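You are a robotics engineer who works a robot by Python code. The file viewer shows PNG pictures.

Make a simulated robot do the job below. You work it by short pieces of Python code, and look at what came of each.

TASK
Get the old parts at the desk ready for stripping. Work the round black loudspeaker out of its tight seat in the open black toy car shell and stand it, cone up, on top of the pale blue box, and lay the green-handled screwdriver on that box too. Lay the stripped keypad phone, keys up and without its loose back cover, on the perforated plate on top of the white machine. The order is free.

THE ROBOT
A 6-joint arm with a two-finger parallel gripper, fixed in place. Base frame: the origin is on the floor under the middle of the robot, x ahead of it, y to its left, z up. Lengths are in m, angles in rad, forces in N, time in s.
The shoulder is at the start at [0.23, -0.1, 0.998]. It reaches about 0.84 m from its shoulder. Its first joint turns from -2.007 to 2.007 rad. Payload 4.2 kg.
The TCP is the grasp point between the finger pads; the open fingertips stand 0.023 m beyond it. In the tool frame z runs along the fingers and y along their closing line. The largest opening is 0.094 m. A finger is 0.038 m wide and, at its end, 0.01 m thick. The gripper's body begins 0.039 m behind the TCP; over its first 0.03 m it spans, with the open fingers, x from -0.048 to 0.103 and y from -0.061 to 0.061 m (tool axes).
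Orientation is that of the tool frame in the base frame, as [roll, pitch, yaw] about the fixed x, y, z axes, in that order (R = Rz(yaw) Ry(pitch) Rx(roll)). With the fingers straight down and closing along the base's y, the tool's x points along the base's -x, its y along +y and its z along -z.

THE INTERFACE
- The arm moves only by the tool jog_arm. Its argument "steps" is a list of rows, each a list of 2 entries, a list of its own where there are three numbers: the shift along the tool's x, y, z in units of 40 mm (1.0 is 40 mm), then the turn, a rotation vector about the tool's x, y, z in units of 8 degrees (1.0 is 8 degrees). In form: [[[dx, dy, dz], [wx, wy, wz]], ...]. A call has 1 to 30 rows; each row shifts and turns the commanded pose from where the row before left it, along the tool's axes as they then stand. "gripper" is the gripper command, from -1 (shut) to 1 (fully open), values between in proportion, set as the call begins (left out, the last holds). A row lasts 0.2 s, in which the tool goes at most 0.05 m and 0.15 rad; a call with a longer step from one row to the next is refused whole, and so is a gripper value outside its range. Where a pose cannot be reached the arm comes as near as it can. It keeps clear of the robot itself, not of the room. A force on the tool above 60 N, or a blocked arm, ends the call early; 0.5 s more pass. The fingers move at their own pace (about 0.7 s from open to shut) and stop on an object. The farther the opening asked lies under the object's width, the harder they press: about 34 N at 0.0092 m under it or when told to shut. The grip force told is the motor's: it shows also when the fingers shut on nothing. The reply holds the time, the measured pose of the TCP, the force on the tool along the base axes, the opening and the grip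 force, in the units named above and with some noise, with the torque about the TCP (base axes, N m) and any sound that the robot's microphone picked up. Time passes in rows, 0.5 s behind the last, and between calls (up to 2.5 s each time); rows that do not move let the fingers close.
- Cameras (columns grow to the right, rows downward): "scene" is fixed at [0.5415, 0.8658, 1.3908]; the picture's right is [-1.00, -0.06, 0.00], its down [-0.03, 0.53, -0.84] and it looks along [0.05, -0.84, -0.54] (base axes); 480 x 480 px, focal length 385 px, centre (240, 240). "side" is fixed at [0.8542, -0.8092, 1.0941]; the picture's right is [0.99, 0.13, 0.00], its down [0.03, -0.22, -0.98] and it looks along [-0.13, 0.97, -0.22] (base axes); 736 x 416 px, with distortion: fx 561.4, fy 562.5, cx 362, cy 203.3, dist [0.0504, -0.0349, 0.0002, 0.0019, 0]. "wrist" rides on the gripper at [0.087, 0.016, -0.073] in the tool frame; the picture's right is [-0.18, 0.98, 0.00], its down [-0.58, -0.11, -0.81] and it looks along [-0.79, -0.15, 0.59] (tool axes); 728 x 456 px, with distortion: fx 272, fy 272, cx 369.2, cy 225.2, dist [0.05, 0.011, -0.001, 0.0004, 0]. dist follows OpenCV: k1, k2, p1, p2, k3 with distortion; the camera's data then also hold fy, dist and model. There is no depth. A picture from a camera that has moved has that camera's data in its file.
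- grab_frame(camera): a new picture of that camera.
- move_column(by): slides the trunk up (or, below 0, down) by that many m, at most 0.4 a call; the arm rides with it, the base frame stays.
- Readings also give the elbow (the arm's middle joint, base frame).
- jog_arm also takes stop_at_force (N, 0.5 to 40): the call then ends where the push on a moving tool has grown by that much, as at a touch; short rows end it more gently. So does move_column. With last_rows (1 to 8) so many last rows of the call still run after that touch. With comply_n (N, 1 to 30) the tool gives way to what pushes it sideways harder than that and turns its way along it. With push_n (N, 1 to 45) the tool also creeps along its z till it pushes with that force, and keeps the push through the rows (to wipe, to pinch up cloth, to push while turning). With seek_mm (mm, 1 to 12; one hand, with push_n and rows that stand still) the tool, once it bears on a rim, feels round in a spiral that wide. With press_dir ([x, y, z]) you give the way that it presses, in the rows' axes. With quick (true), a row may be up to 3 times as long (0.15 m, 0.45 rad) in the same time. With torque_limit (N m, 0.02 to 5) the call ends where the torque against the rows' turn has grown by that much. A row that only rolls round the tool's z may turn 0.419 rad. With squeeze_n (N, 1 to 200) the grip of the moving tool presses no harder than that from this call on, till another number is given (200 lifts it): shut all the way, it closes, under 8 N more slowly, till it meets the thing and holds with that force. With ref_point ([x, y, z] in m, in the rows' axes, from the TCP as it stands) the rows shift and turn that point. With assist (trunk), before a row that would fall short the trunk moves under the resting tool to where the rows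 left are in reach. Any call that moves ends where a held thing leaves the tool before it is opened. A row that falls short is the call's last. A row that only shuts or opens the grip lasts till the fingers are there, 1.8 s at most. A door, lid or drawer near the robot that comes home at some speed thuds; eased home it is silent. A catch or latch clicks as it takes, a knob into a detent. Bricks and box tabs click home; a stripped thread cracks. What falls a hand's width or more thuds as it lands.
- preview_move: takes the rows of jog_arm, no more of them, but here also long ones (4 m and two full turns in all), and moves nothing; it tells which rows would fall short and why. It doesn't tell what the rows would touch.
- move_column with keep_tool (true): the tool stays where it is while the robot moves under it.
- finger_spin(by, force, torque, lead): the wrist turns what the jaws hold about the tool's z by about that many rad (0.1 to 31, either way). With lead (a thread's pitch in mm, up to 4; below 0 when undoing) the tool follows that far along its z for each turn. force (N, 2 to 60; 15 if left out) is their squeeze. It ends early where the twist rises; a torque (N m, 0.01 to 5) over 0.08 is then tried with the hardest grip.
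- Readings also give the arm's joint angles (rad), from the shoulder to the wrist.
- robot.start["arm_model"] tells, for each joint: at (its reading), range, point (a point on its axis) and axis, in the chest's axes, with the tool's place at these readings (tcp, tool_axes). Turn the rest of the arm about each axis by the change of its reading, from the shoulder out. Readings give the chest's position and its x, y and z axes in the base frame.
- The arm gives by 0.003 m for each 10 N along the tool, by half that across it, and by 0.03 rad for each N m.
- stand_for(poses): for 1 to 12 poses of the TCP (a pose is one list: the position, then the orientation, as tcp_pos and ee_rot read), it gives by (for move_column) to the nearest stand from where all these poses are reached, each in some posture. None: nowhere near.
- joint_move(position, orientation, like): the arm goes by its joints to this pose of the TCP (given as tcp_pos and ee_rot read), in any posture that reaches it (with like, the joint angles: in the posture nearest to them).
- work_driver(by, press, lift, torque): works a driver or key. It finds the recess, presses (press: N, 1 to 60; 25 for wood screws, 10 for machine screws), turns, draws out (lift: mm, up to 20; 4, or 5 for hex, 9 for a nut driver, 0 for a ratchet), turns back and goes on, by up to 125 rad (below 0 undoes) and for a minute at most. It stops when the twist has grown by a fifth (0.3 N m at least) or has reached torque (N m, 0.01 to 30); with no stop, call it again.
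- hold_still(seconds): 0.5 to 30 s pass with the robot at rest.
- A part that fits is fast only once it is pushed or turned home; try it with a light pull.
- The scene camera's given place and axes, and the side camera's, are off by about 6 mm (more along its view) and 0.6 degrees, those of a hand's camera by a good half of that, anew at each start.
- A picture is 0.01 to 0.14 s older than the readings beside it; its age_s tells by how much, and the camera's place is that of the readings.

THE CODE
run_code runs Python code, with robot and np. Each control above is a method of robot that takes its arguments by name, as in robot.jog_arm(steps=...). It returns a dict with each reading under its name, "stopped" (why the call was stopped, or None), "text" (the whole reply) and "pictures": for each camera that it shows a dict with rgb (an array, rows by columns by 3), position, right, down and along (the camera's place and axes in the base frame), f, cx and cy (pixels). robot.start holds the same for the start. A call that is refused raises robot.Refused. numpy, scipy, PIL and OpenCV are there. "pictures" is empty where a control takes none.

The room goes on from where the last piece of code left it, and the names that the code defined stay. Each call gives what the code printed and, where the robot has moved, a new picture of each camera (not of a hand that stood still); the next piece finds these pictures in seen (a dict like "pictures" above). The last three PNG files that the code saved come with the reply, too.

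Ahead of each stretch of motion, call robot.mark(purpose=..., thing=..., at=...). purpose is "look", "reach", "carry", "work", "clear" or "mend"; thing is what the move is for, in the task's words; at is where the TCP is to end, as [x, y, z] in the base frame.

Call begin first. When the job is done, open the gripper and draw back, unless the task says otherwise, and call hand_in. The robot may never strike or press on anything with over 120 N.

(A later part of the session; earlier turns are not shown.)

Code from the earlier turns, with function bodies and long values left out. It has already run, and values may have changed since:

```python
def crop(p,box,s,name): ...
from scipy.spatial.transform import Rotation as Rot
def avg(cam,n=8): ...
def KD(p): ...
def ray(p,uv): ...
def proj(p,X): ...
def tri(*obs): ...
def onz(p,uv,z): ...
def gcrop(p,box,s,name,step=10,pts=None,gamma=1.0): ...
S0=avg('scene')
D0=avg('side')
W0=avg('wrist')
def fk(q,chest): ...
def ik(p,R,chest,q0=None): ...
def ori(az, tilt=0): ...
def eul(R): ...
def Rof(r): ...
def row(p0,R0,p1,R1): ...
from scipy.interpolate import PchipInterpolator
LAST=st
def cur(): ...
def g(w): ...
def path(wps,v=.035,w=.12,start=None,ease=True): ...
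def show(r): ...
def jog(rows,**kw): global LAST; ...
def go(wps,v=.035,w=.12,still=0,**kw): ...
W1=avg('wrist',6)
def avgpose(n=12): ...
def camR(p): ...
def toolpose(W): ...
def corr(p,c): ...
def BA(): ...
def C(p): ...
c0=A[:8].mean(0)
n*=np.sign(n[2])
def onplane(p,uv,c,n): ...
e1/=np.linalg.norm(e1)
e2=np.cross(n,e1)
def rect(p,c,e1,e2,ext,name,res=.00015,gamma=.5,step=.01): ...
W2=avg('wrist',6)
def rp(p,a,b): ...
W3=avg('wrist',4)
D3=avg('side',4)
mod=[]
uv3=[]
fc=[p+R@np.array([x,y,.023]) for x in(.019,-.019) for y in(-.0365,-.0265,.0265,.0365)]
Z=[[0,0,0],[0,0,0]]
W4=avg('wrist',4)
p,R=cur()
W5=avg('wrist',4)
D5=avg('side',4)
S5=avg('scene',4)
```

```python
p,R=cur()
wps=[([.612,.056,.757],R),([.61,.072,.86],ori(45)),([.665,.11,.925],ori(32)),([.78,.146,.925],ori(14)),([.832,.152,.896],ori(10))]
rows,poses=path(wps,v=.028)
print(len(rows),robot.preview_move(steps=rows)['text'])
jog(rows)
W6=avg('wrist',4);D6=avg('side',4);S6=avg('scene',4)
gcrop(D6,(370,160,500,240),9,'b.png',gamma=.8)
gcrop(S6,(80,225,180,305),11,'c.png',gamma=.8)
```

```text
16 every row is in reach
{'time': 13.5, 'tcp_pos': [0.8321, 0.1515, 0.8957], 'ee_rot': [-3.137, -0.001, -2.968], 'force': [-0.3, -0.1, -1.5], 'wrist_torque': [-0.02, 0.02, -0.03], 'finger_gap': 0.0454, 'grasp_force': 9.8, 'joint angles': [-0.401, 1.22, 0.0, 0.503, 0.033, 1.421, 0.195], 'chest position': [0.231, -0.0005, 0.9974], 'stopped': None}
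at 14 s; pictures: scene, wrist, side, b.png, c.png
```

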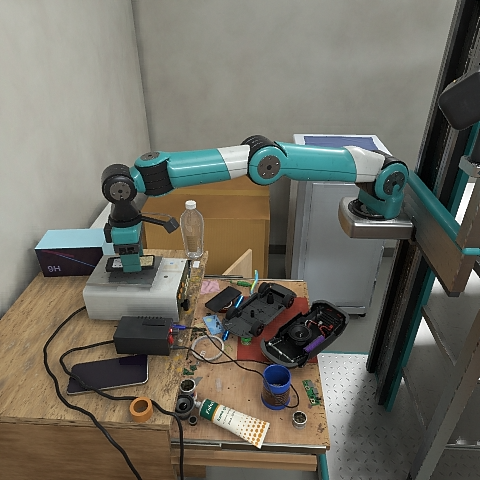

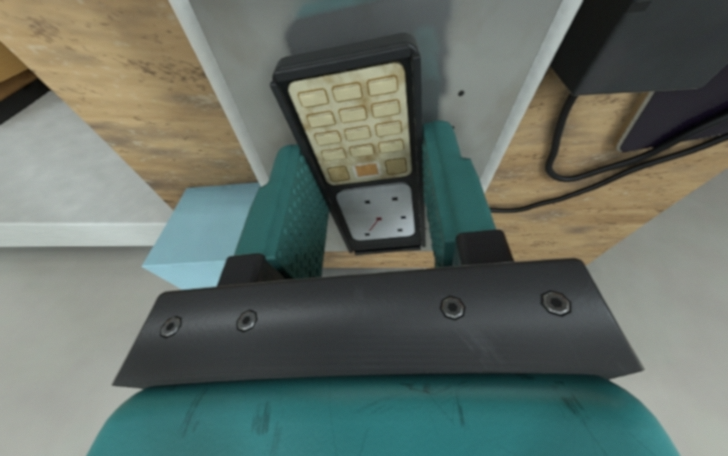

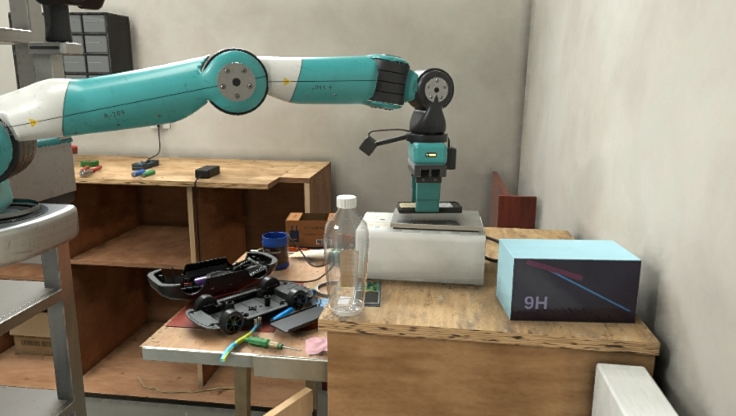

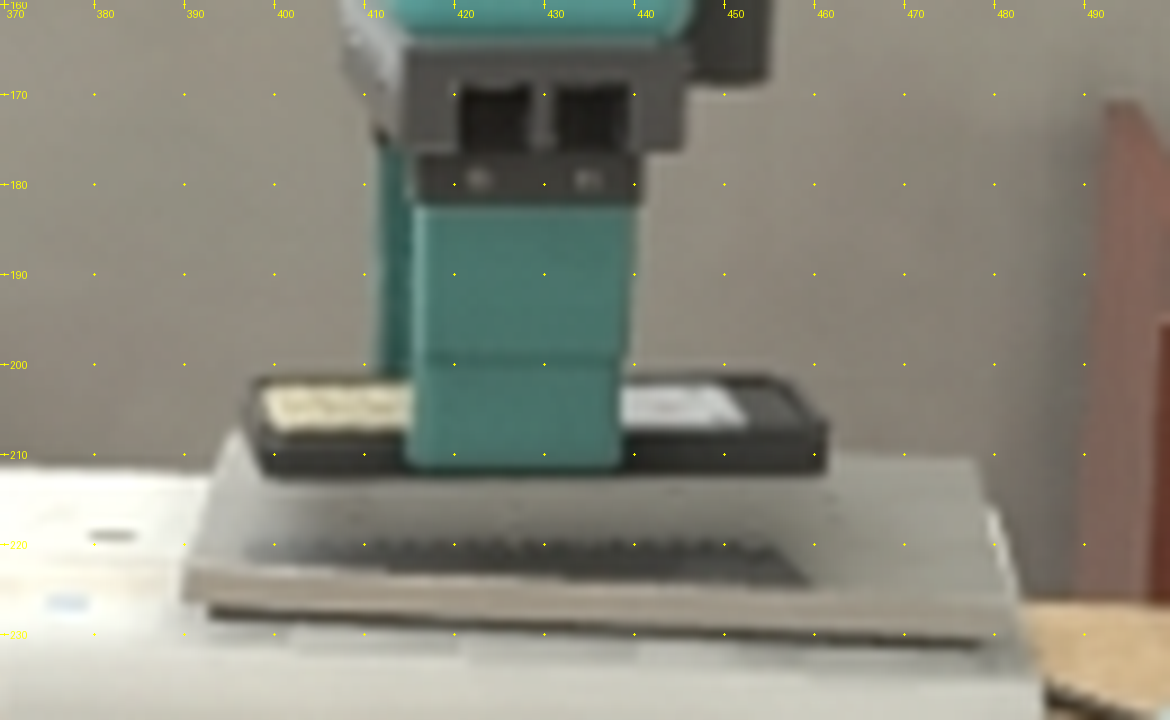

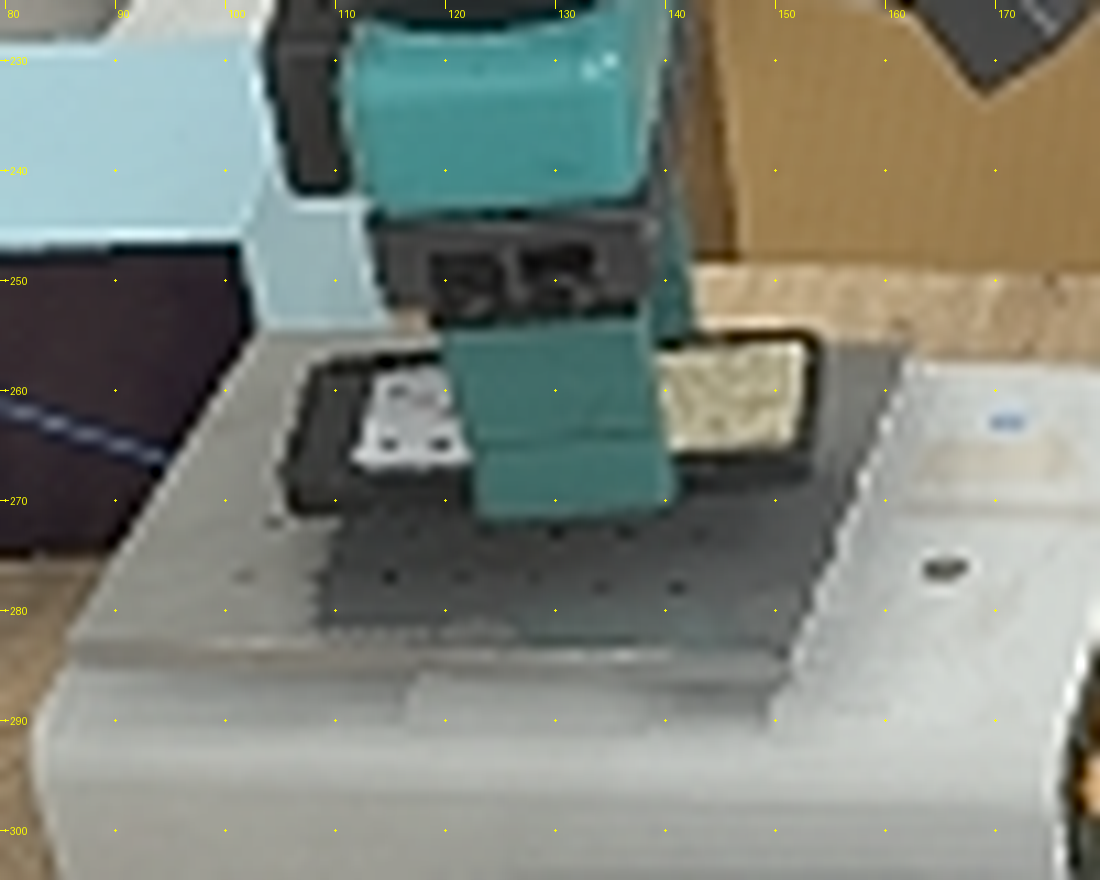

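```python
go([([.836,.152,.878],ori(10))],v=.003,stop_at_force=4)
D7=avg('side',4)
gcrop(D7,(370,160,500,240),9,'b.png',gamma=.8)
```

```text
{'time': 15.4, 'tcp_pos': [0.8351, 0.1523, 0.8858], 'ee_rot': [-3.137, 0.0, -2.966], 'force': [-0.1, -0.1, -0.5], 'wrist_torque': [-0.02, 0.0, 0.06], 'finger_gap': 0.0454, 'grasp_force': 9.8, 'joint angles': [-0.401, 1.258, 0.0, 0.457, 0.037, 1.428, 0.19], 'chest position': [0.231, -0.0005, 0.9974], 'stopped': "stopped in row 7: the force on the tool changed by as much as was asked; the commanded pose now lies on the row's line, as far along as the tool got"}
  > stopped in row 7: the force on the tool changed by as much as was asked; the commanded pose now lies on the row's line, as far along as the tool got
at 15 s; pictures: scene, wrist, side, b.png
```

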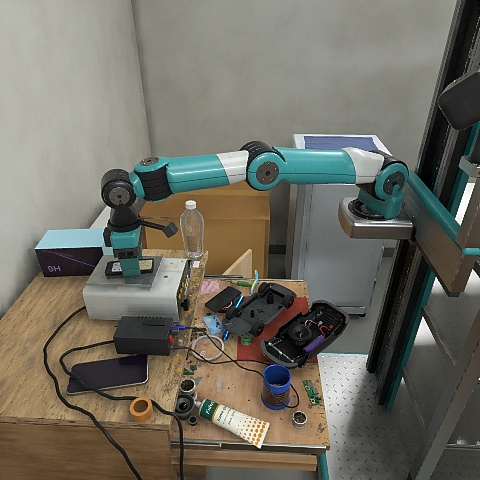

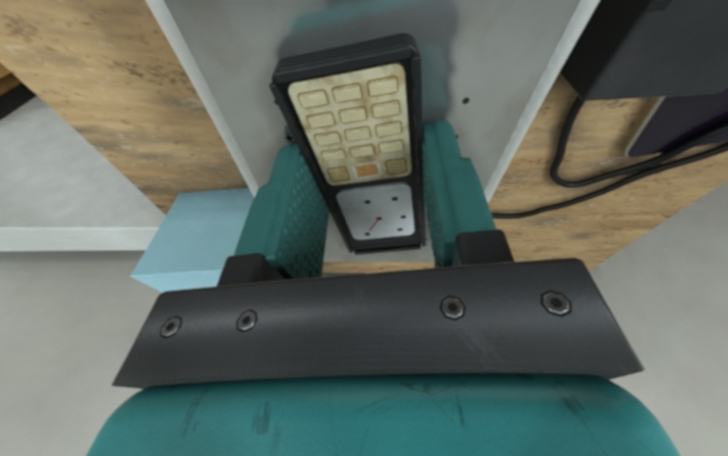

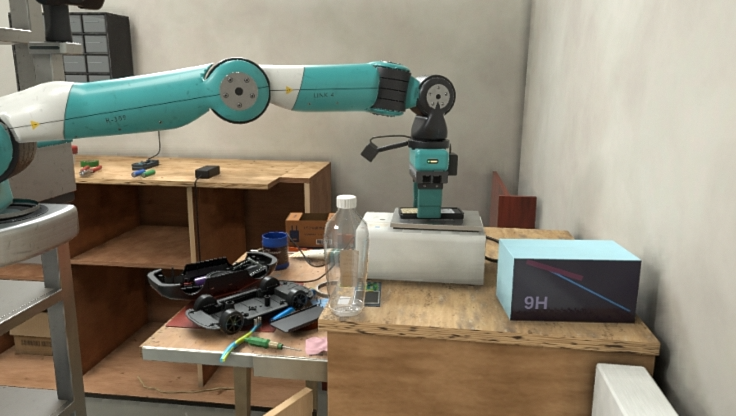

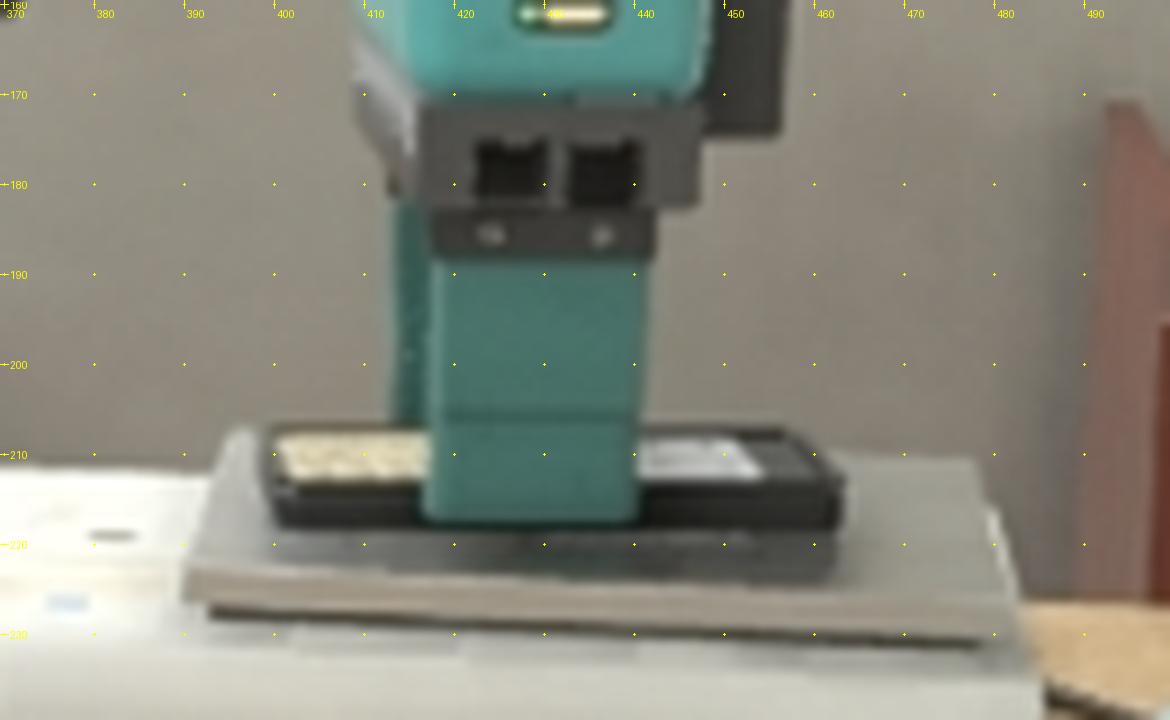

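```python
S7=avg('scene',8);D7=avg('side',8)
cS,cD,cW1=C(S7),C(D7),C(W1)
print('tip',tri((cD,(299.5,349.5)),(cW1,(296.8,119.5)),(C(W3),(144,35))))
print('collar',tri((cD,(280,345.7)),(cW1,(316.3,87))))
print('greenend',tri((cD,(268.3,343.5)),(cW1,(329,62.5))))
print('shoulder',tri((cD,(250.5,340.3)),(cW1,(351.5,21))))
print('wheel top',tri((cD,(228,310)),(cS,(263,283))), 'hub',onz(cD,(233.5,322.5),.696))
print('speaker',[onz(cS,uv,.717).tolist() for uv in[(287.5,332.5),(311.5,332.5),(299.5,324.5),(299.5,340.5)]])
gcrop(S7,(195,262,285,332),12,'a.png',gamma=.7)
rect(cW1,np.array([.6,-.02,.685]),np.array([1.,0,0]),np.array([0,1.,0]),(.07,.05),'b.png',gamma=.8)
```

```text
tip (array([ 0.6552, -0.0344,  0.6856]), [0.0015, 0.0009, 0.001])
collar (array([ 0.6219, -0.0272,  0.6855]), [0.001, 0.001])
greenend (array([ 0.6018, -0.0232,  0.6856]), [0.0007, 0.0007])
shoulder (array([ 0.5721, -0.0176,  0.6864]), [0.0015, 0.0015])
wheel top (array([0.5252, 0.0169, 0.718 ]), [0.0032, 0.0032]) hub [0.5293 0.0196 0.696 ]
speaker [[0.4689, 0.2025, 0.717], [0.4119, 0.1997, 0.717], [0.4384, 0.1745, 0.717], [0.4423, 0.2265, 0.717]]
at 15 s; pictures: a.png, b.png
```

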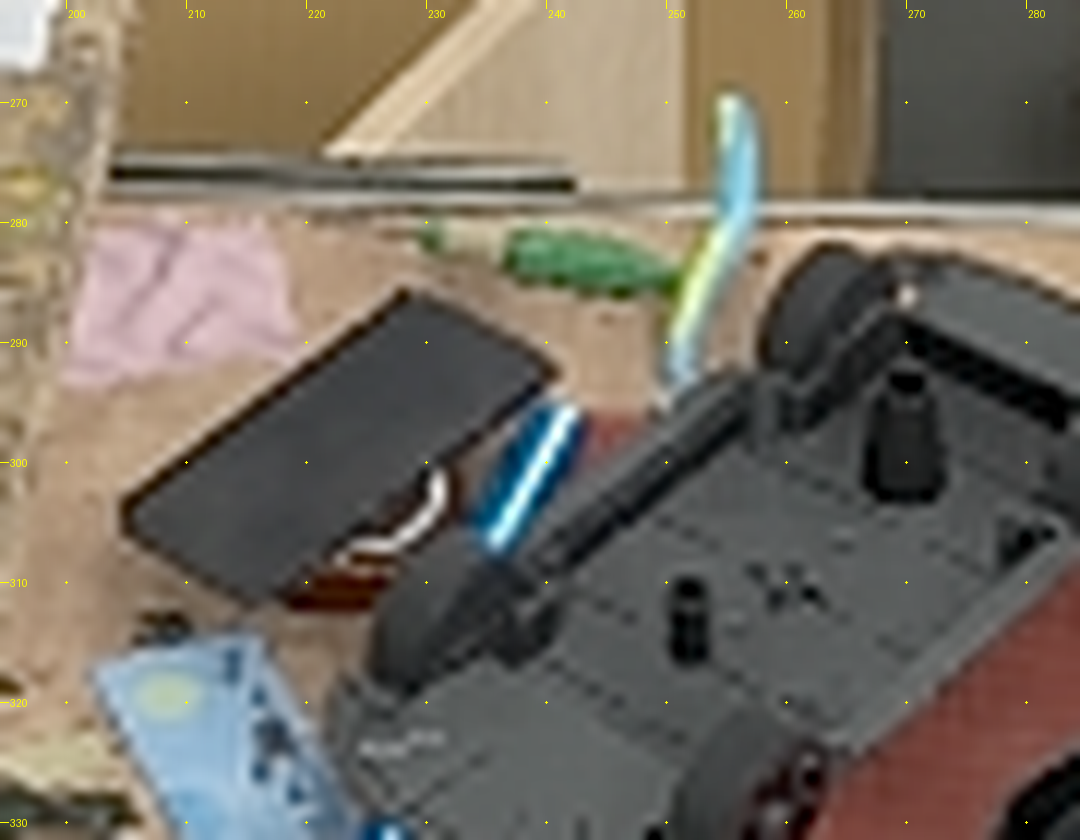

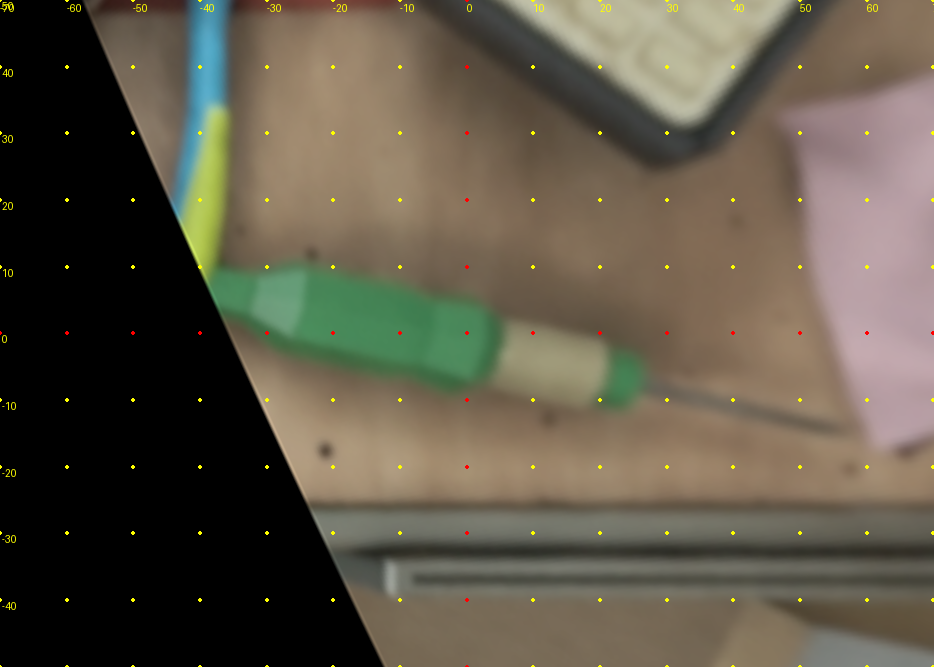

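```python
p0,R0=toolpose(W0)
for uv in [(277,60.5),(283.5,60),(277,31.5)]:
    print('sidebox',(R0.T@(onplane(C(D0),uv,p0+R0@[-.048,0,0],R0[:,0])-p0)).round(4))
for a,b in [((177,44),(277,127)),((165.5,34),(286,121.5))]:
    print('cam',(R0.T@(onplane(C(D0),a,p0+R0@[0,0.0,0],R0[:,1])-p0)).round(4),(R0.T@(onplane(C(S0),b,p0+R0@[0,0.03,0],R0[:,1])-p0)).round(4))
CH=np.array([.231,-.0005,.9974])
def hi(head,t): return ori(head+180,-t)
Rsd=hi(-12,41);gsd=np.array([.597,-.0212,.7085])
seed=np.array([-.4,.8,0,2.4,-.5,-.8,-2.2])
for dz in(0,.05,.1,.2):
    q,e=ik(gsd+[0,0,dz],Rsd,CH,seed);print(dz,q,e,fk(q,CH)[2][[3,4,5]].round(3).tolist())
for h in(0,-3):
  for p in([.993,.036,.88],[.99,.036,.90]):
    print(h,p,ik(np.array(p),hi(h,41),CH,[-.2,1.3,0,.5,.2,.6,-2.9]))
```

```text
sidebox [-0.048  -0.0188 -0.0445]
sidebox [-0.048   0.0115 -0.046 ]
sidebox [-0.048  -0.0151 -0.0798]
cam [ 0.093   0.     -0.0652] [ 0.0921  0.03   -0.0697]
cam [ 0.108  -0.     -0.0778] [ 0.1123  0.03   -0.0826]
0 [-0.564  1.073  0.     2.383  0.675 -0.748 -2.009] 0.0 [[0.505, 0.073, 1.132], [0.474, 0.053, 0.899], [0.483, 0.003, 0.842]]
0.05 [-0.55   0.889  0.     2.46   0.614 -0.67  -2.107] 0.0 [[0.482, 0.053, 1.19], [0.471, 0.047, 0.953], [0.483, 0.003, 0.892]]
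0.1 [-0.535  0.695  0.     2.508  0.551 -0.557 -2.22 ] 0.0 [[0.448, 0.028, 1.243], [0.467, 0.039, 1.007], [0.484, 0.003, 0.942]]
0.2 [-0.513  0.316  0.     2.514  0.463 -0.24  -2.436] 0.0 [[0.356, -0.03, 1.319], [0.449, 0.022, 1.107], [0.484, 0.003, 1.042]]
0 [0.993, 0.036, 0.88] (array([-0.218,  1.294,  0.   ,  0.543,  0.136,  0.582, -3.002]), 0.0126)
0 [0.99, 0.036, 0.9] (array([-0.218,  1.247,  0.   ,  0.577,  0.136,  0.595, -3.002]), 0.0128)
-3 [0.993, 0.036, 0.88] (array([-0.235,  1.306,  0.   ,  0.518,  0.199,  0.596, -3.002]), 0.0099)
-3 [0.99, 0.036, 0.9] (array([-0.236,  1.259,  0.   ,  0.554,  0.2  ,  0.608, -3.002]), 0.0101)
at 15 s; pictures: none, as the robot has not moved
```

```python
def hir(head,t,roll):
    ax=np.array([np.cos(np.radians(head)),np.sin(np.radians(head)),0])
    return Rot.from_rotvec(ax*np.radians(roll)).as_matrix()@hi(head,t)
for p,hs in (([.993,.034,.88],(0,6,12)),([.998,-.018,.88],(6,12,20,28))):
  for h in hs:
    for roll in(-6,-4,-2,0,2,4,6):
        q,e=ik(np.array(p),hir(h,41,roll),CH,[-.2,1.3,0,.5,.0,.6,-2.9])
        if e<.001: print(p,h,roll,q,e)
```

```text
[0.993, 0.034, 0.88] 0 4 [-0.203  1.322  0.     0.479  0.099  0.624 -3.001] 0.0
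[0.993, 0.034, 0.88] 0 6 [-0.191  1.311  0.     0.503  0.057  0.606 -2.962] 0.0
[0.993, 0.034, 0.88] 6 6 [-0.16   1.31   0.     0.504 -0.052  0.605 -3.002] 0.0
[0.993, 0.034, 0.88] 12 6 [-0.123  1.531  0.     0.035 -0.209  0.856 -2.98 ] 0.0008
[0.998, -0.018, 0.88] 12 6 [-0.034  1.531  0.     0.035 -0.297  0.854 -2.98 ] 0.0
at 15 s; pictures: none, as the robot has not moved
```

```python
def boxpts(x,y,z,n=4): return np.array(np.meshgrid(np.linspace(*x,n),np.linspace(*y,n),np.linspace(*z,n))).reshape(3,-1).T
def handpts(gap):
    return np.vstack([boxpts((-.019,.019),(gap/2,gap/2+.013),(-.039,.023)),boxpts((-.019,.019),(-gap/2-.013,-gap/2),(-.039,.023)),boxpts((-.027,.027),(-.056,.056),(-.11,-.039),6),boxpts((-.048,-.027),(-.019,.019),(-.085,-.044)),boxpts((.08,.112),(0,.034),(-.1,-.064))])
def sdbox(P,lo,hi_):
    d=np.maximum(np.array(lo)-P,P-np.array(hi_));return np.linalg.norm(np.maximum(d,0),axis=1)+np.minimum(d.max(1),0)
OB=dict(bottle=((.698,-.083,.75),(.76,-.021,.932)),machine=((.71,.088,.75),(.935,.22,.856)),desk=((.685,-.08,.73),(1.2,.5,.758)),box=((.95,-.042,.75),(1.13,.07,.849)),cup=((.465,.30,.67),(.535,.37,.76)),psu=((.72,.24,.75),(.85,.33,.81)))
def clear(poses,gap,qs=None,extra=None):
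    out={}
    for i,(p,R) in enumerate(poses):
        H=handpts(gap) if extra is None else np.vstack([handpts(gap),extra])
        P=p+H@R.T
        for k,(lo,h) in OB.items():
            d=sdbox(P,lo,h).min()
            if qs is not None:
                J=fk(qs[i],CH)[2];L=np.vstack([np.linspace(J[3],J[5],12),np.linspace(J[5],J[6],4)]);d=min(d,sdbox(L,lo,h).min()-.045)
            if k not in out or d<out[k][0]: out[k]=(round(float(d),3),i)
    return out
def jpath(Qs,v=.04,w=.135,start=None):
    Qs=np.array(Qs,float);PR=[fk(q,CH)[:2] for q in Qs]
    d=[max(np.linalg.norm(PR[i+1][0]-PR[i][0])/v,Rot.from_matrix(PR[i][1].T@PR[i+1][1]).magnitude()/w) for i in range(len(Qs)-1)]
    f=PchipInterpolator(np.r_[0,np.cumsum(d)],Qs);t=np.linspace(0,sum(d),300);PP=[fk(q,CH)[:2] for q in f(t)]
    s=np.r_[0,np.cumsum([max(np.linalg.norm(PP[i+1][0]-PP[i][0])/v,Rot.from_matrix(PP[i][1].T@PP[i+1][1]).magnitude()/w) for i in range(299)])]
    n=int(np.ceil(s[-1]));wts=np.r_[.5,np.ones(n-1),.5]
    qs=f(np.interp(np.r_[0,np.cumsum(wts)]/wts.sum()*s[-1],s,t));poses=[fk(q,CH)[:2] for q in qs]
    poses[0]=cur() if start is None else start
    return [row(*poses[i],*poses[i+1]) for i in range(len(poses)-1)],poses,qs
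Rsd=hir(-12,41,3)
qS=ik(*cur(),CH,LAST['joint angles'])[0]
qA=ik(np.array([.828,.151,.912]),ori(10),CH,qS)[0]
qB=ik(np.array([.70,.10,.945]),ori(70),CH,qS)[0]
qC=np.array([-.46,.45,0,2.3,.3,0.05,-1.85])
qD=ik(gsd+[0,0,.045],Rsd,CH,seed)[0]
rows,poses,qs=jpath([qS,qA,qB,qC,qD])
print(len(rows),clear(poses,.06,qs));
for (p,R),q in zip(poses,qs): print(p.round(3),q.round(2))
print(robot.preview_move(steps=rows)['text'])
```

```text
24 {'bottle': (0.045, 20), 'machine': (0.007, 0), 'desk': (0.045, 23), 'box': (0.1, 0), 'cup': (0.252, 12), 'psu': (0.067, 0)}
[0.835 0.152 0.886] [-0.4   1.24  0.    0.48  0.03  1.41  0.2 ]
[0.831 0.152 0.905] [-0.4   1.19  0.    0.54  0.    1.41  0.22]
[0.811 0.144 0.937] [-0.4   1.05  0.    0.73  0.    1.39  0.17]
[0.792 0.136 0.955] [-0.4   0.94  0.    0.89  0.    1.34  0.04]
[0.777 0.131 0.963] [-0.4   0.86  0.    1.01  0.    1.29 -0.09]
[0.764 0.125 0.967] [-0.4   0.8   0.    1.11  0.    1.24 -0.22]
[0.751 0.12  0.967] [-0.4   0.75  0.    1.21  0.    1.19 -0.36]
[0.738 0.115 0.965] [-0.4   0.71  0.    1.3   0.    1.14 -0.49]
[0.724 0.109 0.96 ] [-0.4   0.67  0.    1.39  0.    1.09 -0.62]
[0.709 0.104 0.951] [-0.4   0.63  0.    1.49  0.    1.02 -0.75]
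[0.691 0.096 0.938] [-0.4   0.6   0.    1.6   0.    0.95 -0.88]
[0.674 0.088 0.924] [-0.41  0.57  0.    1.71  0.02  0.86 -1.02]
[0.657 0.077 0.909] [-0.41  0.54  0.    1.81  0.04  0.76 -1.17]
[0.643 0.065 0.897] [-0.42  0.51  0.    1.92  0.08  0.65 -1.31]
[0.631 0.052 0.886] [-0.43  0.49  0.    2.01  0.12  0.54 -1.44]
[0.622 0.039 0.877] [-0.43  0.48  0.    2.1   0.16  0.43 -1.56]
[0.615 0.027 0.871] [-0.44  0.46  0.    2.17  0.2   0.31 -1.67]
[0.613 0.016 0.868] [-0.45  0.45  0.    2.24  0.25  0.19 -1.76]
[0.615 0.007 0.867] [-0.46  0.45  0.    2.3   0.3   0.06 -1.84]
[0.618 0.001 0.862] [-0.47  0.47  0.    2.34  0.34 -0.08 -1.91]
[ 0.618 -0.007  0.845] [-0.48  0.53  0.    2.38  0.39 -0.22 -1.97]
[ 0.614 -0.013  0.821] [-0.49  0.62  0.    2.42  0.45 -0.36 -2.02]
[ 0.609 -0.019  0.795] [-0.5   0.73  0.    2.44  0.5  -0.51 -2.06]
[ 0.601 -0.021  0.767] [-0.52  0.84  0.    2.46  0.56 -0.66 -2.09]
[ 0.597 -0.021  0.753] [-0.52  0.91  0.    2.46  0.59 -0.74 -2.1 ]
every row is in reach
at 15 s; pictures: scene, wrist, side
```

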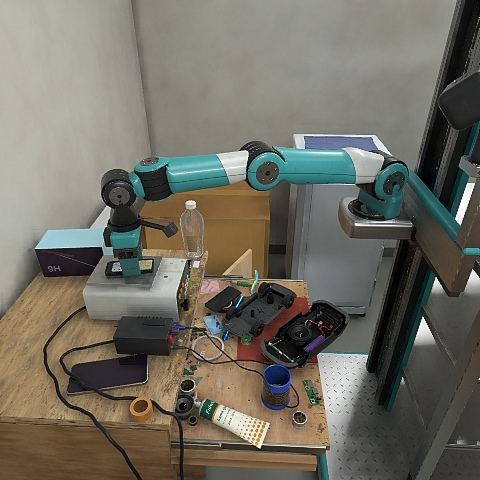

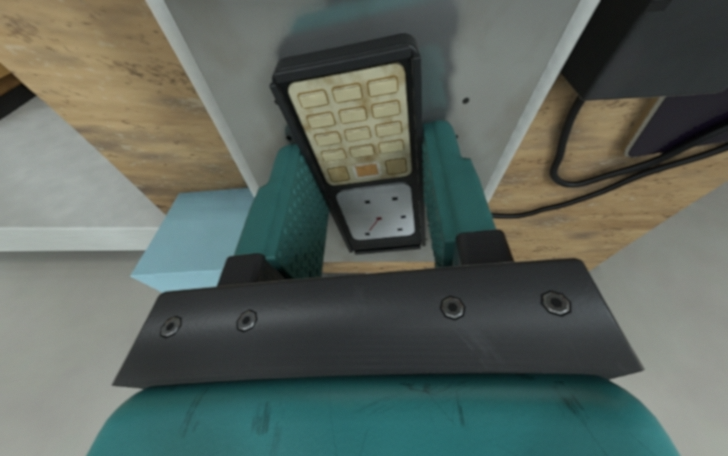

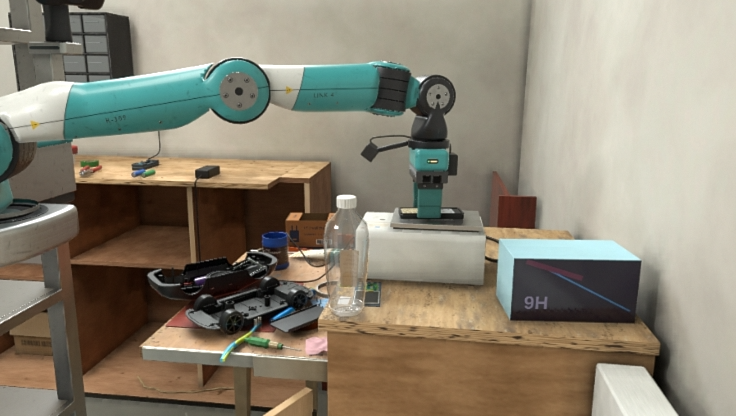

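```python
robot.mark(purpose='clear',thing='stripped keypad phone',at=[.826,.15,.914])
rows,_=path([([.826,.15,.914],ori(10))],v=.015)
jog([Z,Z]+rows,gripper=g(.06))
robot.mark(purpose='reach',thing='green-handled screwdriver',at=gsd.tolist())
def qnow(): return ik(*cur(),CH,LAST['joint angles'])[0]
rows,poses,qs=jpath([qnow(),qB,qC,qD])
print(len(rows),clear(poses,.06,qs))
jog(rows,gripper=g(.028))
W8=avg('wrist',6);D8=avg('side',4);S8=avg('scene',4)
print(toolpose(W8)[0],gsd+[0,0,.045],np.degrees(Rot.from_matrix(toolpose(W8)[1]@Rsd.T).as_rotvec()))
rect(C(W8),np.array([.6,-.02,.685]),np.array([1.,0,0]),np.array([0,1.,0]),(.09,.06),'b.png',gamma=.8)
gcrop(D8,(200,250,330,370),9,'c.png',gamma=.7)
```

```text
{'time': 16.8, 'tcp_pos': [0.8253, 0.1511, 0.9145], 'ee_rot': [3.139, 0.002, -2.967], 'force': [-0.7, 0.5, -0.1], 'wrist_torque': [0.04, 0.03, 0.0], 'finger_gap': 0.0602, 'grasp_force': 0.1, 'joint angles': [-0.394, 1.152, 0.0, 0.586, -0.017, 1.401, 0.239], 'chest position': [0.231, -0.0005, 0.9974], 'stopped': None}
23 {'bottle': (0.045, 19), 'machine': (0.032, 12), 'desk': (0.045, 22), 'box': (0.115, 0), 'cup': (0.253, 11), 'psu': (0.092, 0)}
{'time': 21.7, 'tcp_pos': [0.5981, -0.0231, 0.7517], 'ee_rot': [-3.073, -0.713, -0.253], 'force': [-0.2, 0.0, -0.5], 'wrist_torque': [-0.05, 0.02, -0.02], 'finger_gap': 0.0276, 'grasp_force': 0.0, 'joint angles': [-0.508, 0.908, 0.0, 2.461, 0.572, -0.742, -2.126], 'chest position': [0.2309, -0.0005, 0.9974], 'stopped': None}
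[ 0.5991234  -0.02276677  0.75253694] [ 0.597  -0.0212  0.7535] [0.13051443 0.1867845  0.22887581]
at 22 s; pictures: scene, wrist, side, b.png, c.png
```

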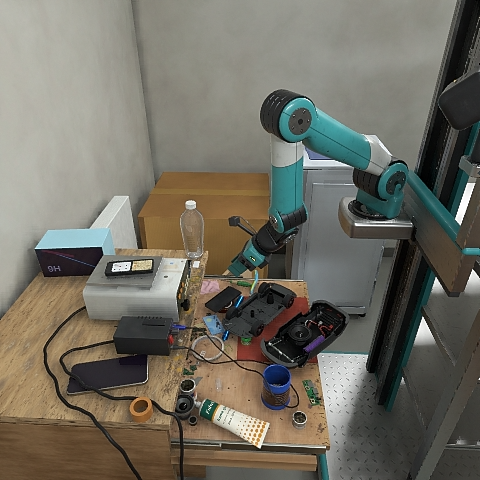

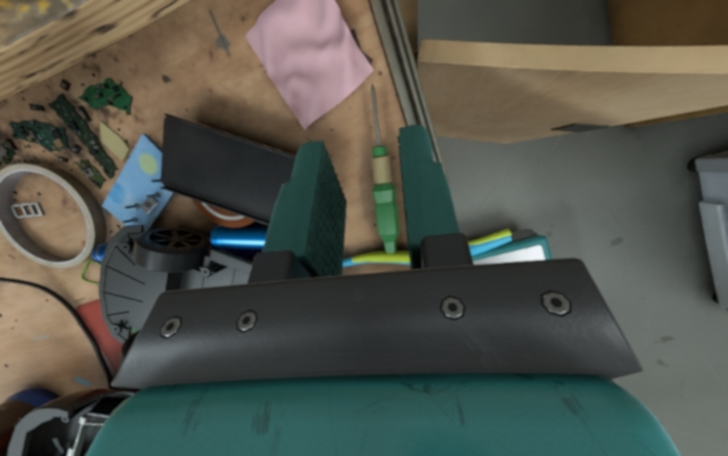

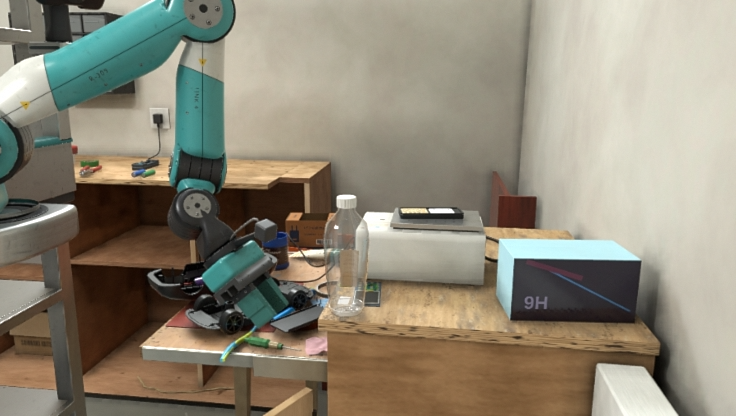

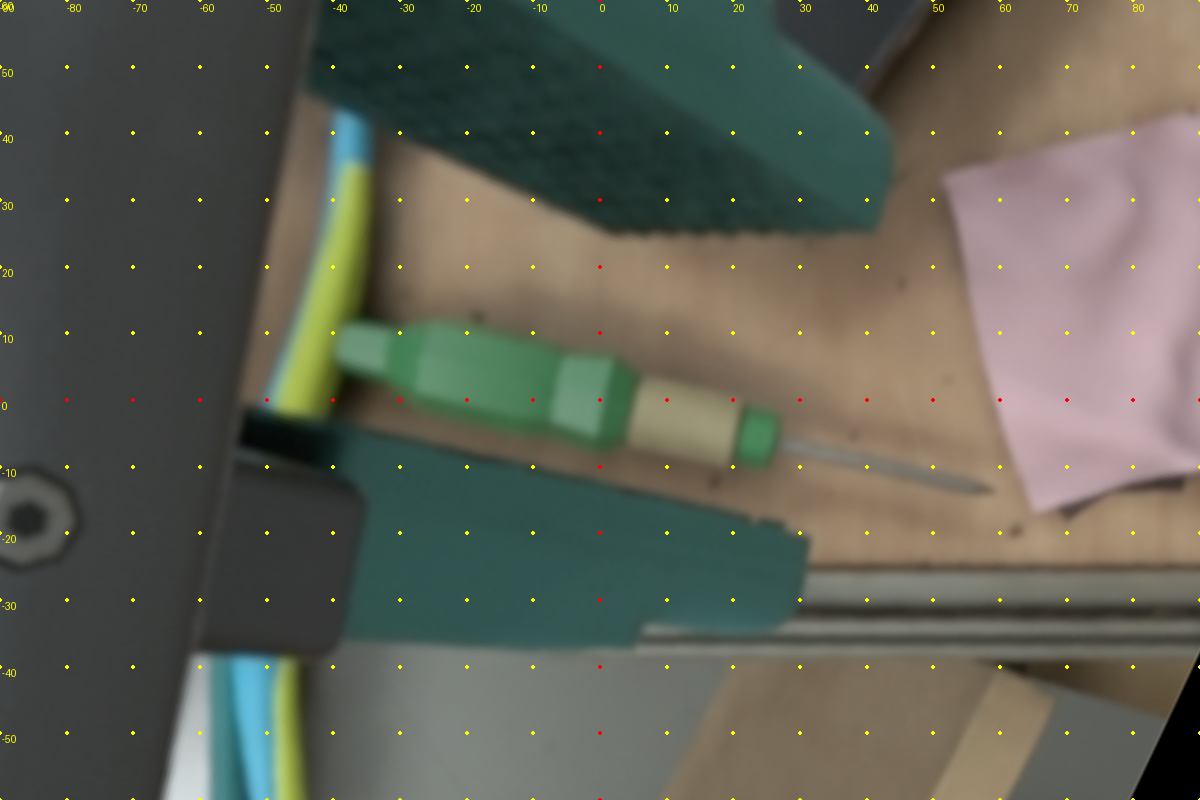

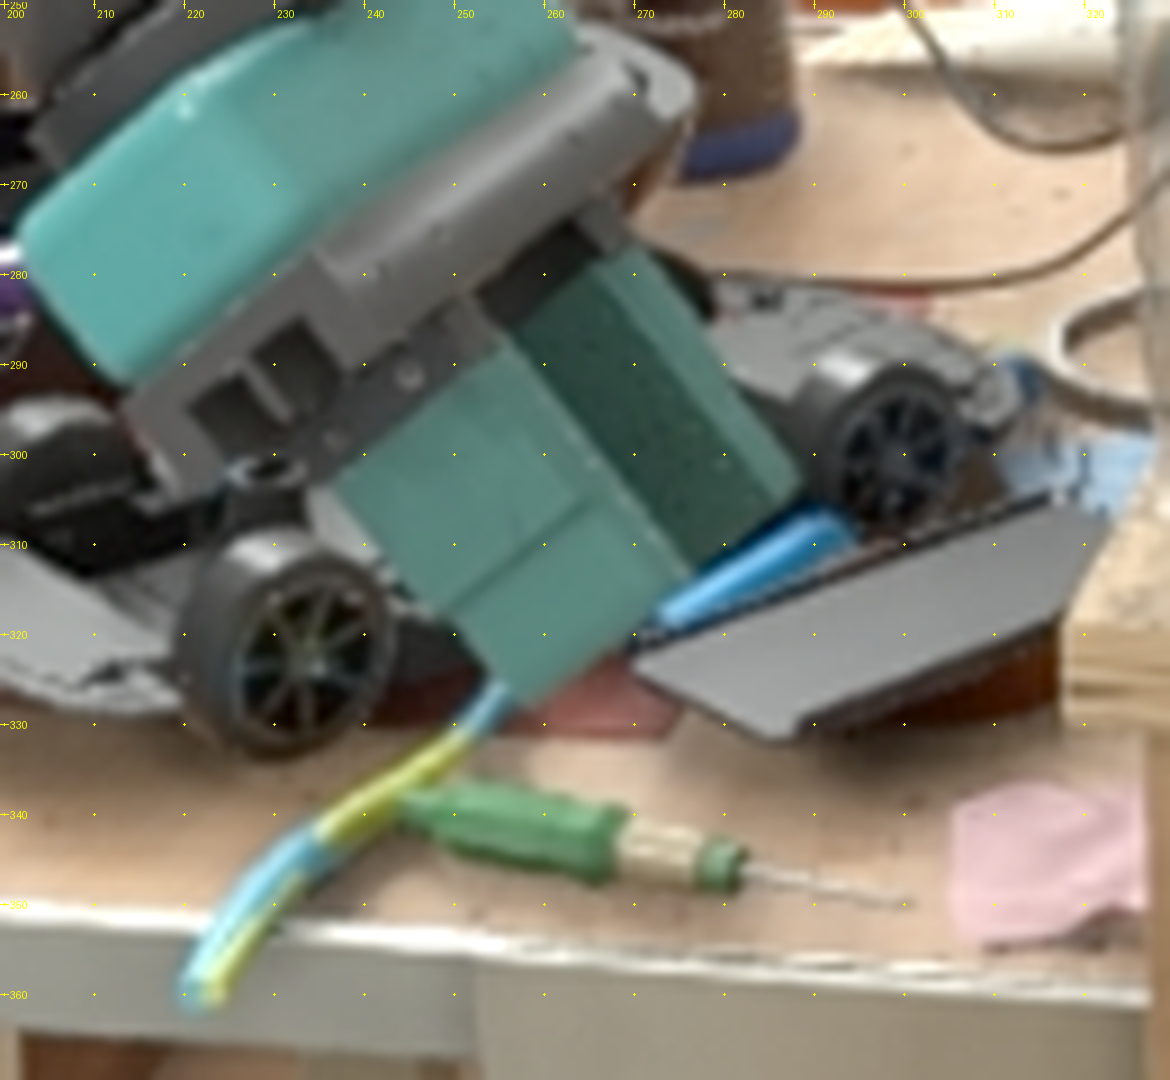

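```python
def rq(p,a,b,c=np.array([.6,-.02,.685])): return proj(p,c+[a/1000,b/1000,0])[0]
cW8=C(W8)
for nme,a,b in [('spot',(-23.3,12),(-18.4,12.5)),('spot',(12.2,-12.8),(17.2,-12.2)),('spot',(57.5,-20.3),(62.3,-19.6)),('spot',(40.5,17),(45.2,17.5)),('tip',(57,-15),(58.8,-13.7)),('collar',(23.5,-6.8),(23.7,-5.5)),('topcorner',(-24,9.5),(-25.7,9)),('topc2',(-26,-.3),(-27.5,0))]:
    print(nme,tri((cW1,rq(cW1,*a)),(cW8,rq(cW8,*b))))
p,R=toolpose(W8)
fc=[p+R@np.array([x,y,.023]) for x in(.019,-.019) for y in(-.0238,-.0138,.0138,.0238)]
print(np.round(fc,4)-p)
gcrop(D8,(200,250,330,370),9,'c.png',gamma=.7,pts=proj(C(D8),fc))
```

```text
spot (array([ 0.5798, -0.0062,  0.676 ]), [0.0007, 0.0007])
spot (array([ 0.6174, -0.0321,  0.6748]), [0.0007, 0.0007])
spot (array([ 0.6654, -0.0399,  0.6741]), [0.0007, 0.0007])
spot (array([ 0.6468, -0.0008,  0.6755]), [0.0008, 0.0008])
tip (array([ 0.6595, -0.0342,  0.6817]), [0.0008, 0.0008])
collar (array([ 0.6236, -0.0262,  0.6852]), [0.0006, 0.0006])
topcorner (array([ 0.575 , -0.0112,  0.6878]), [0.0004, 0.0004])
topc2 (array([ 0.5731, -0.0205,  0.6877]), [0.0, 0.0])
[[ 0.0336766   0.01756677 -0.00373694]
 [ 0.0316766   0.00776677 -0.00423694]
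 [ 0.0260766  -0.01923323 -0.00573694]
 [ 0.0239766  -0.02903323 -0.00623694]
 [ 0.0057766   0.02466677 -0.02853694]
 [ 0.0037766   0.01496677 -0.02903694]
 [-0.0018234  -0.01203323 -0.03053694]
 [-0.0039234  -0.02183323 -0.03103694]]
at 22 s; pictures: c.png
```

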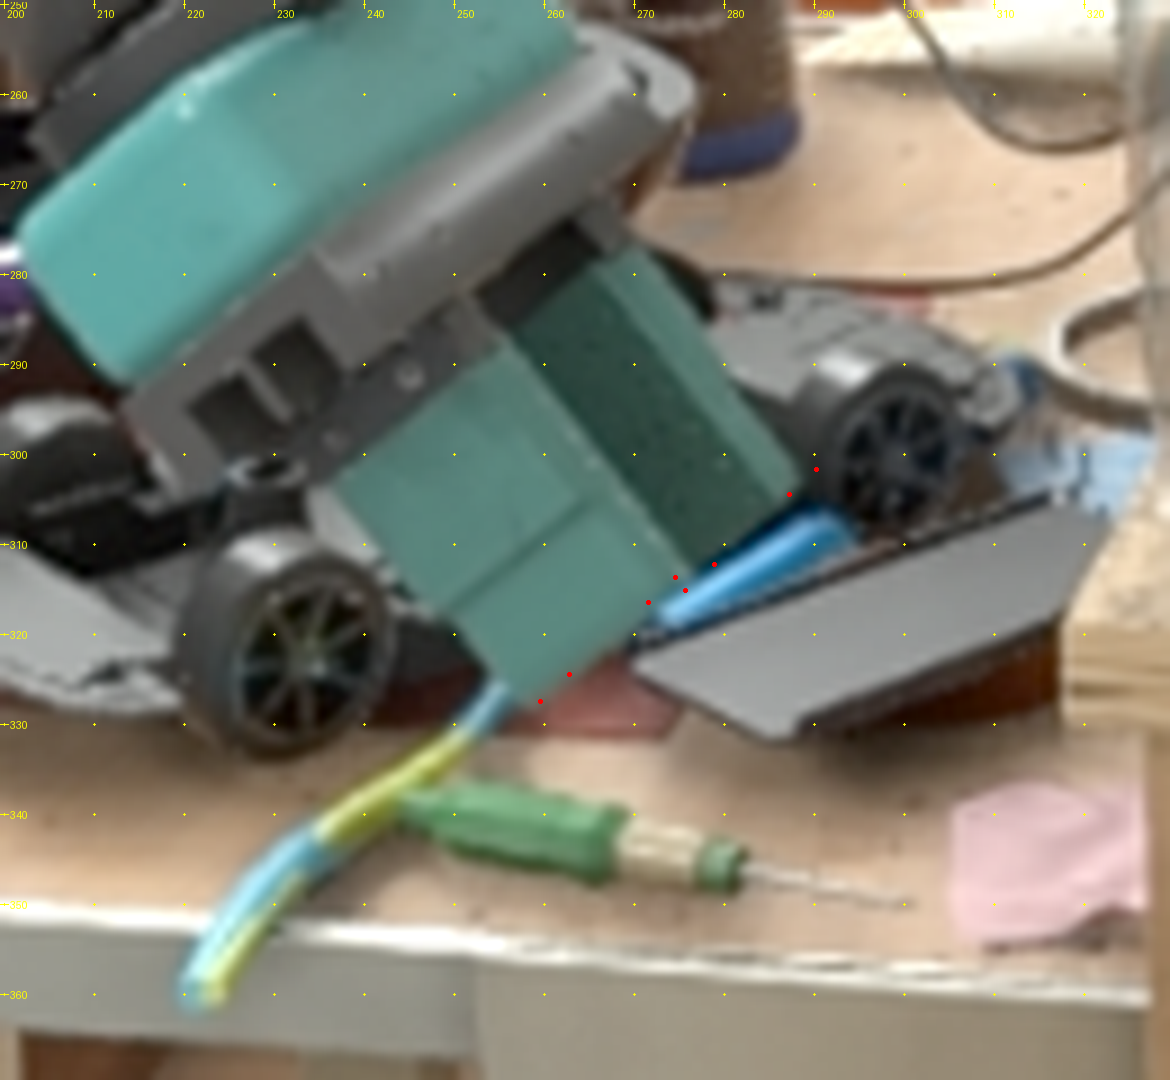

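```python
def sync(W):
    global LAST
    p,R=toolpose(W);LAST=dict(LAST);LAST['tcp_pos']=((p+np.array(LAST['tcp_pos']))/2).tolist();LAST['ee_rot']=eul(R)
sync(W8)
gsd=np.array([.5925,-.021,.708])
r=go([(gsd,Rsd)],v=.006,gripper=g(.024),stop_at_force=4)
if r['stopped'] is None: jog([Z]*3,gripper=-1,squeeze_n=20)
W9=avg('wrist',4);D9=avg('side',4)
gcrop(W9,(280,0,500,280),4,'a.png',gamma=.7)
gcrop(D9,(200,270,330,370),9,'c.png',gamma=.7)
```

```text
{'time': 24.3, 'tcp_pos': [0.5912, -0.0216, 0.7109], 'ee_rot': [-3.07, -0.72, -0.254], 'force': [0.4, 0.8, 0.0], 'wrist_torque': [-0.02, 0.03, 0.02], 'finger_gap': 0.0237, 'grasp_force': 0.1, 'joint angles': [-0.553, 1.07, 0.0, 2.414, 0.67, -0.817, -1.974], 'chest position': [0.231, -0.0005, 0.9974], 'stopped': "stopped in row 9: the force on the tool changed by as much as was asked; the commanded pose now lies on the row's line, as far along as the tool got"}
  > stopped in row 9: the force on the tool changed by as much as was asked; the commanded pose now lies on the row's line, as far along as the tool got
at 24 s; pictures: scene, wrist, side, a.png, c.png
```

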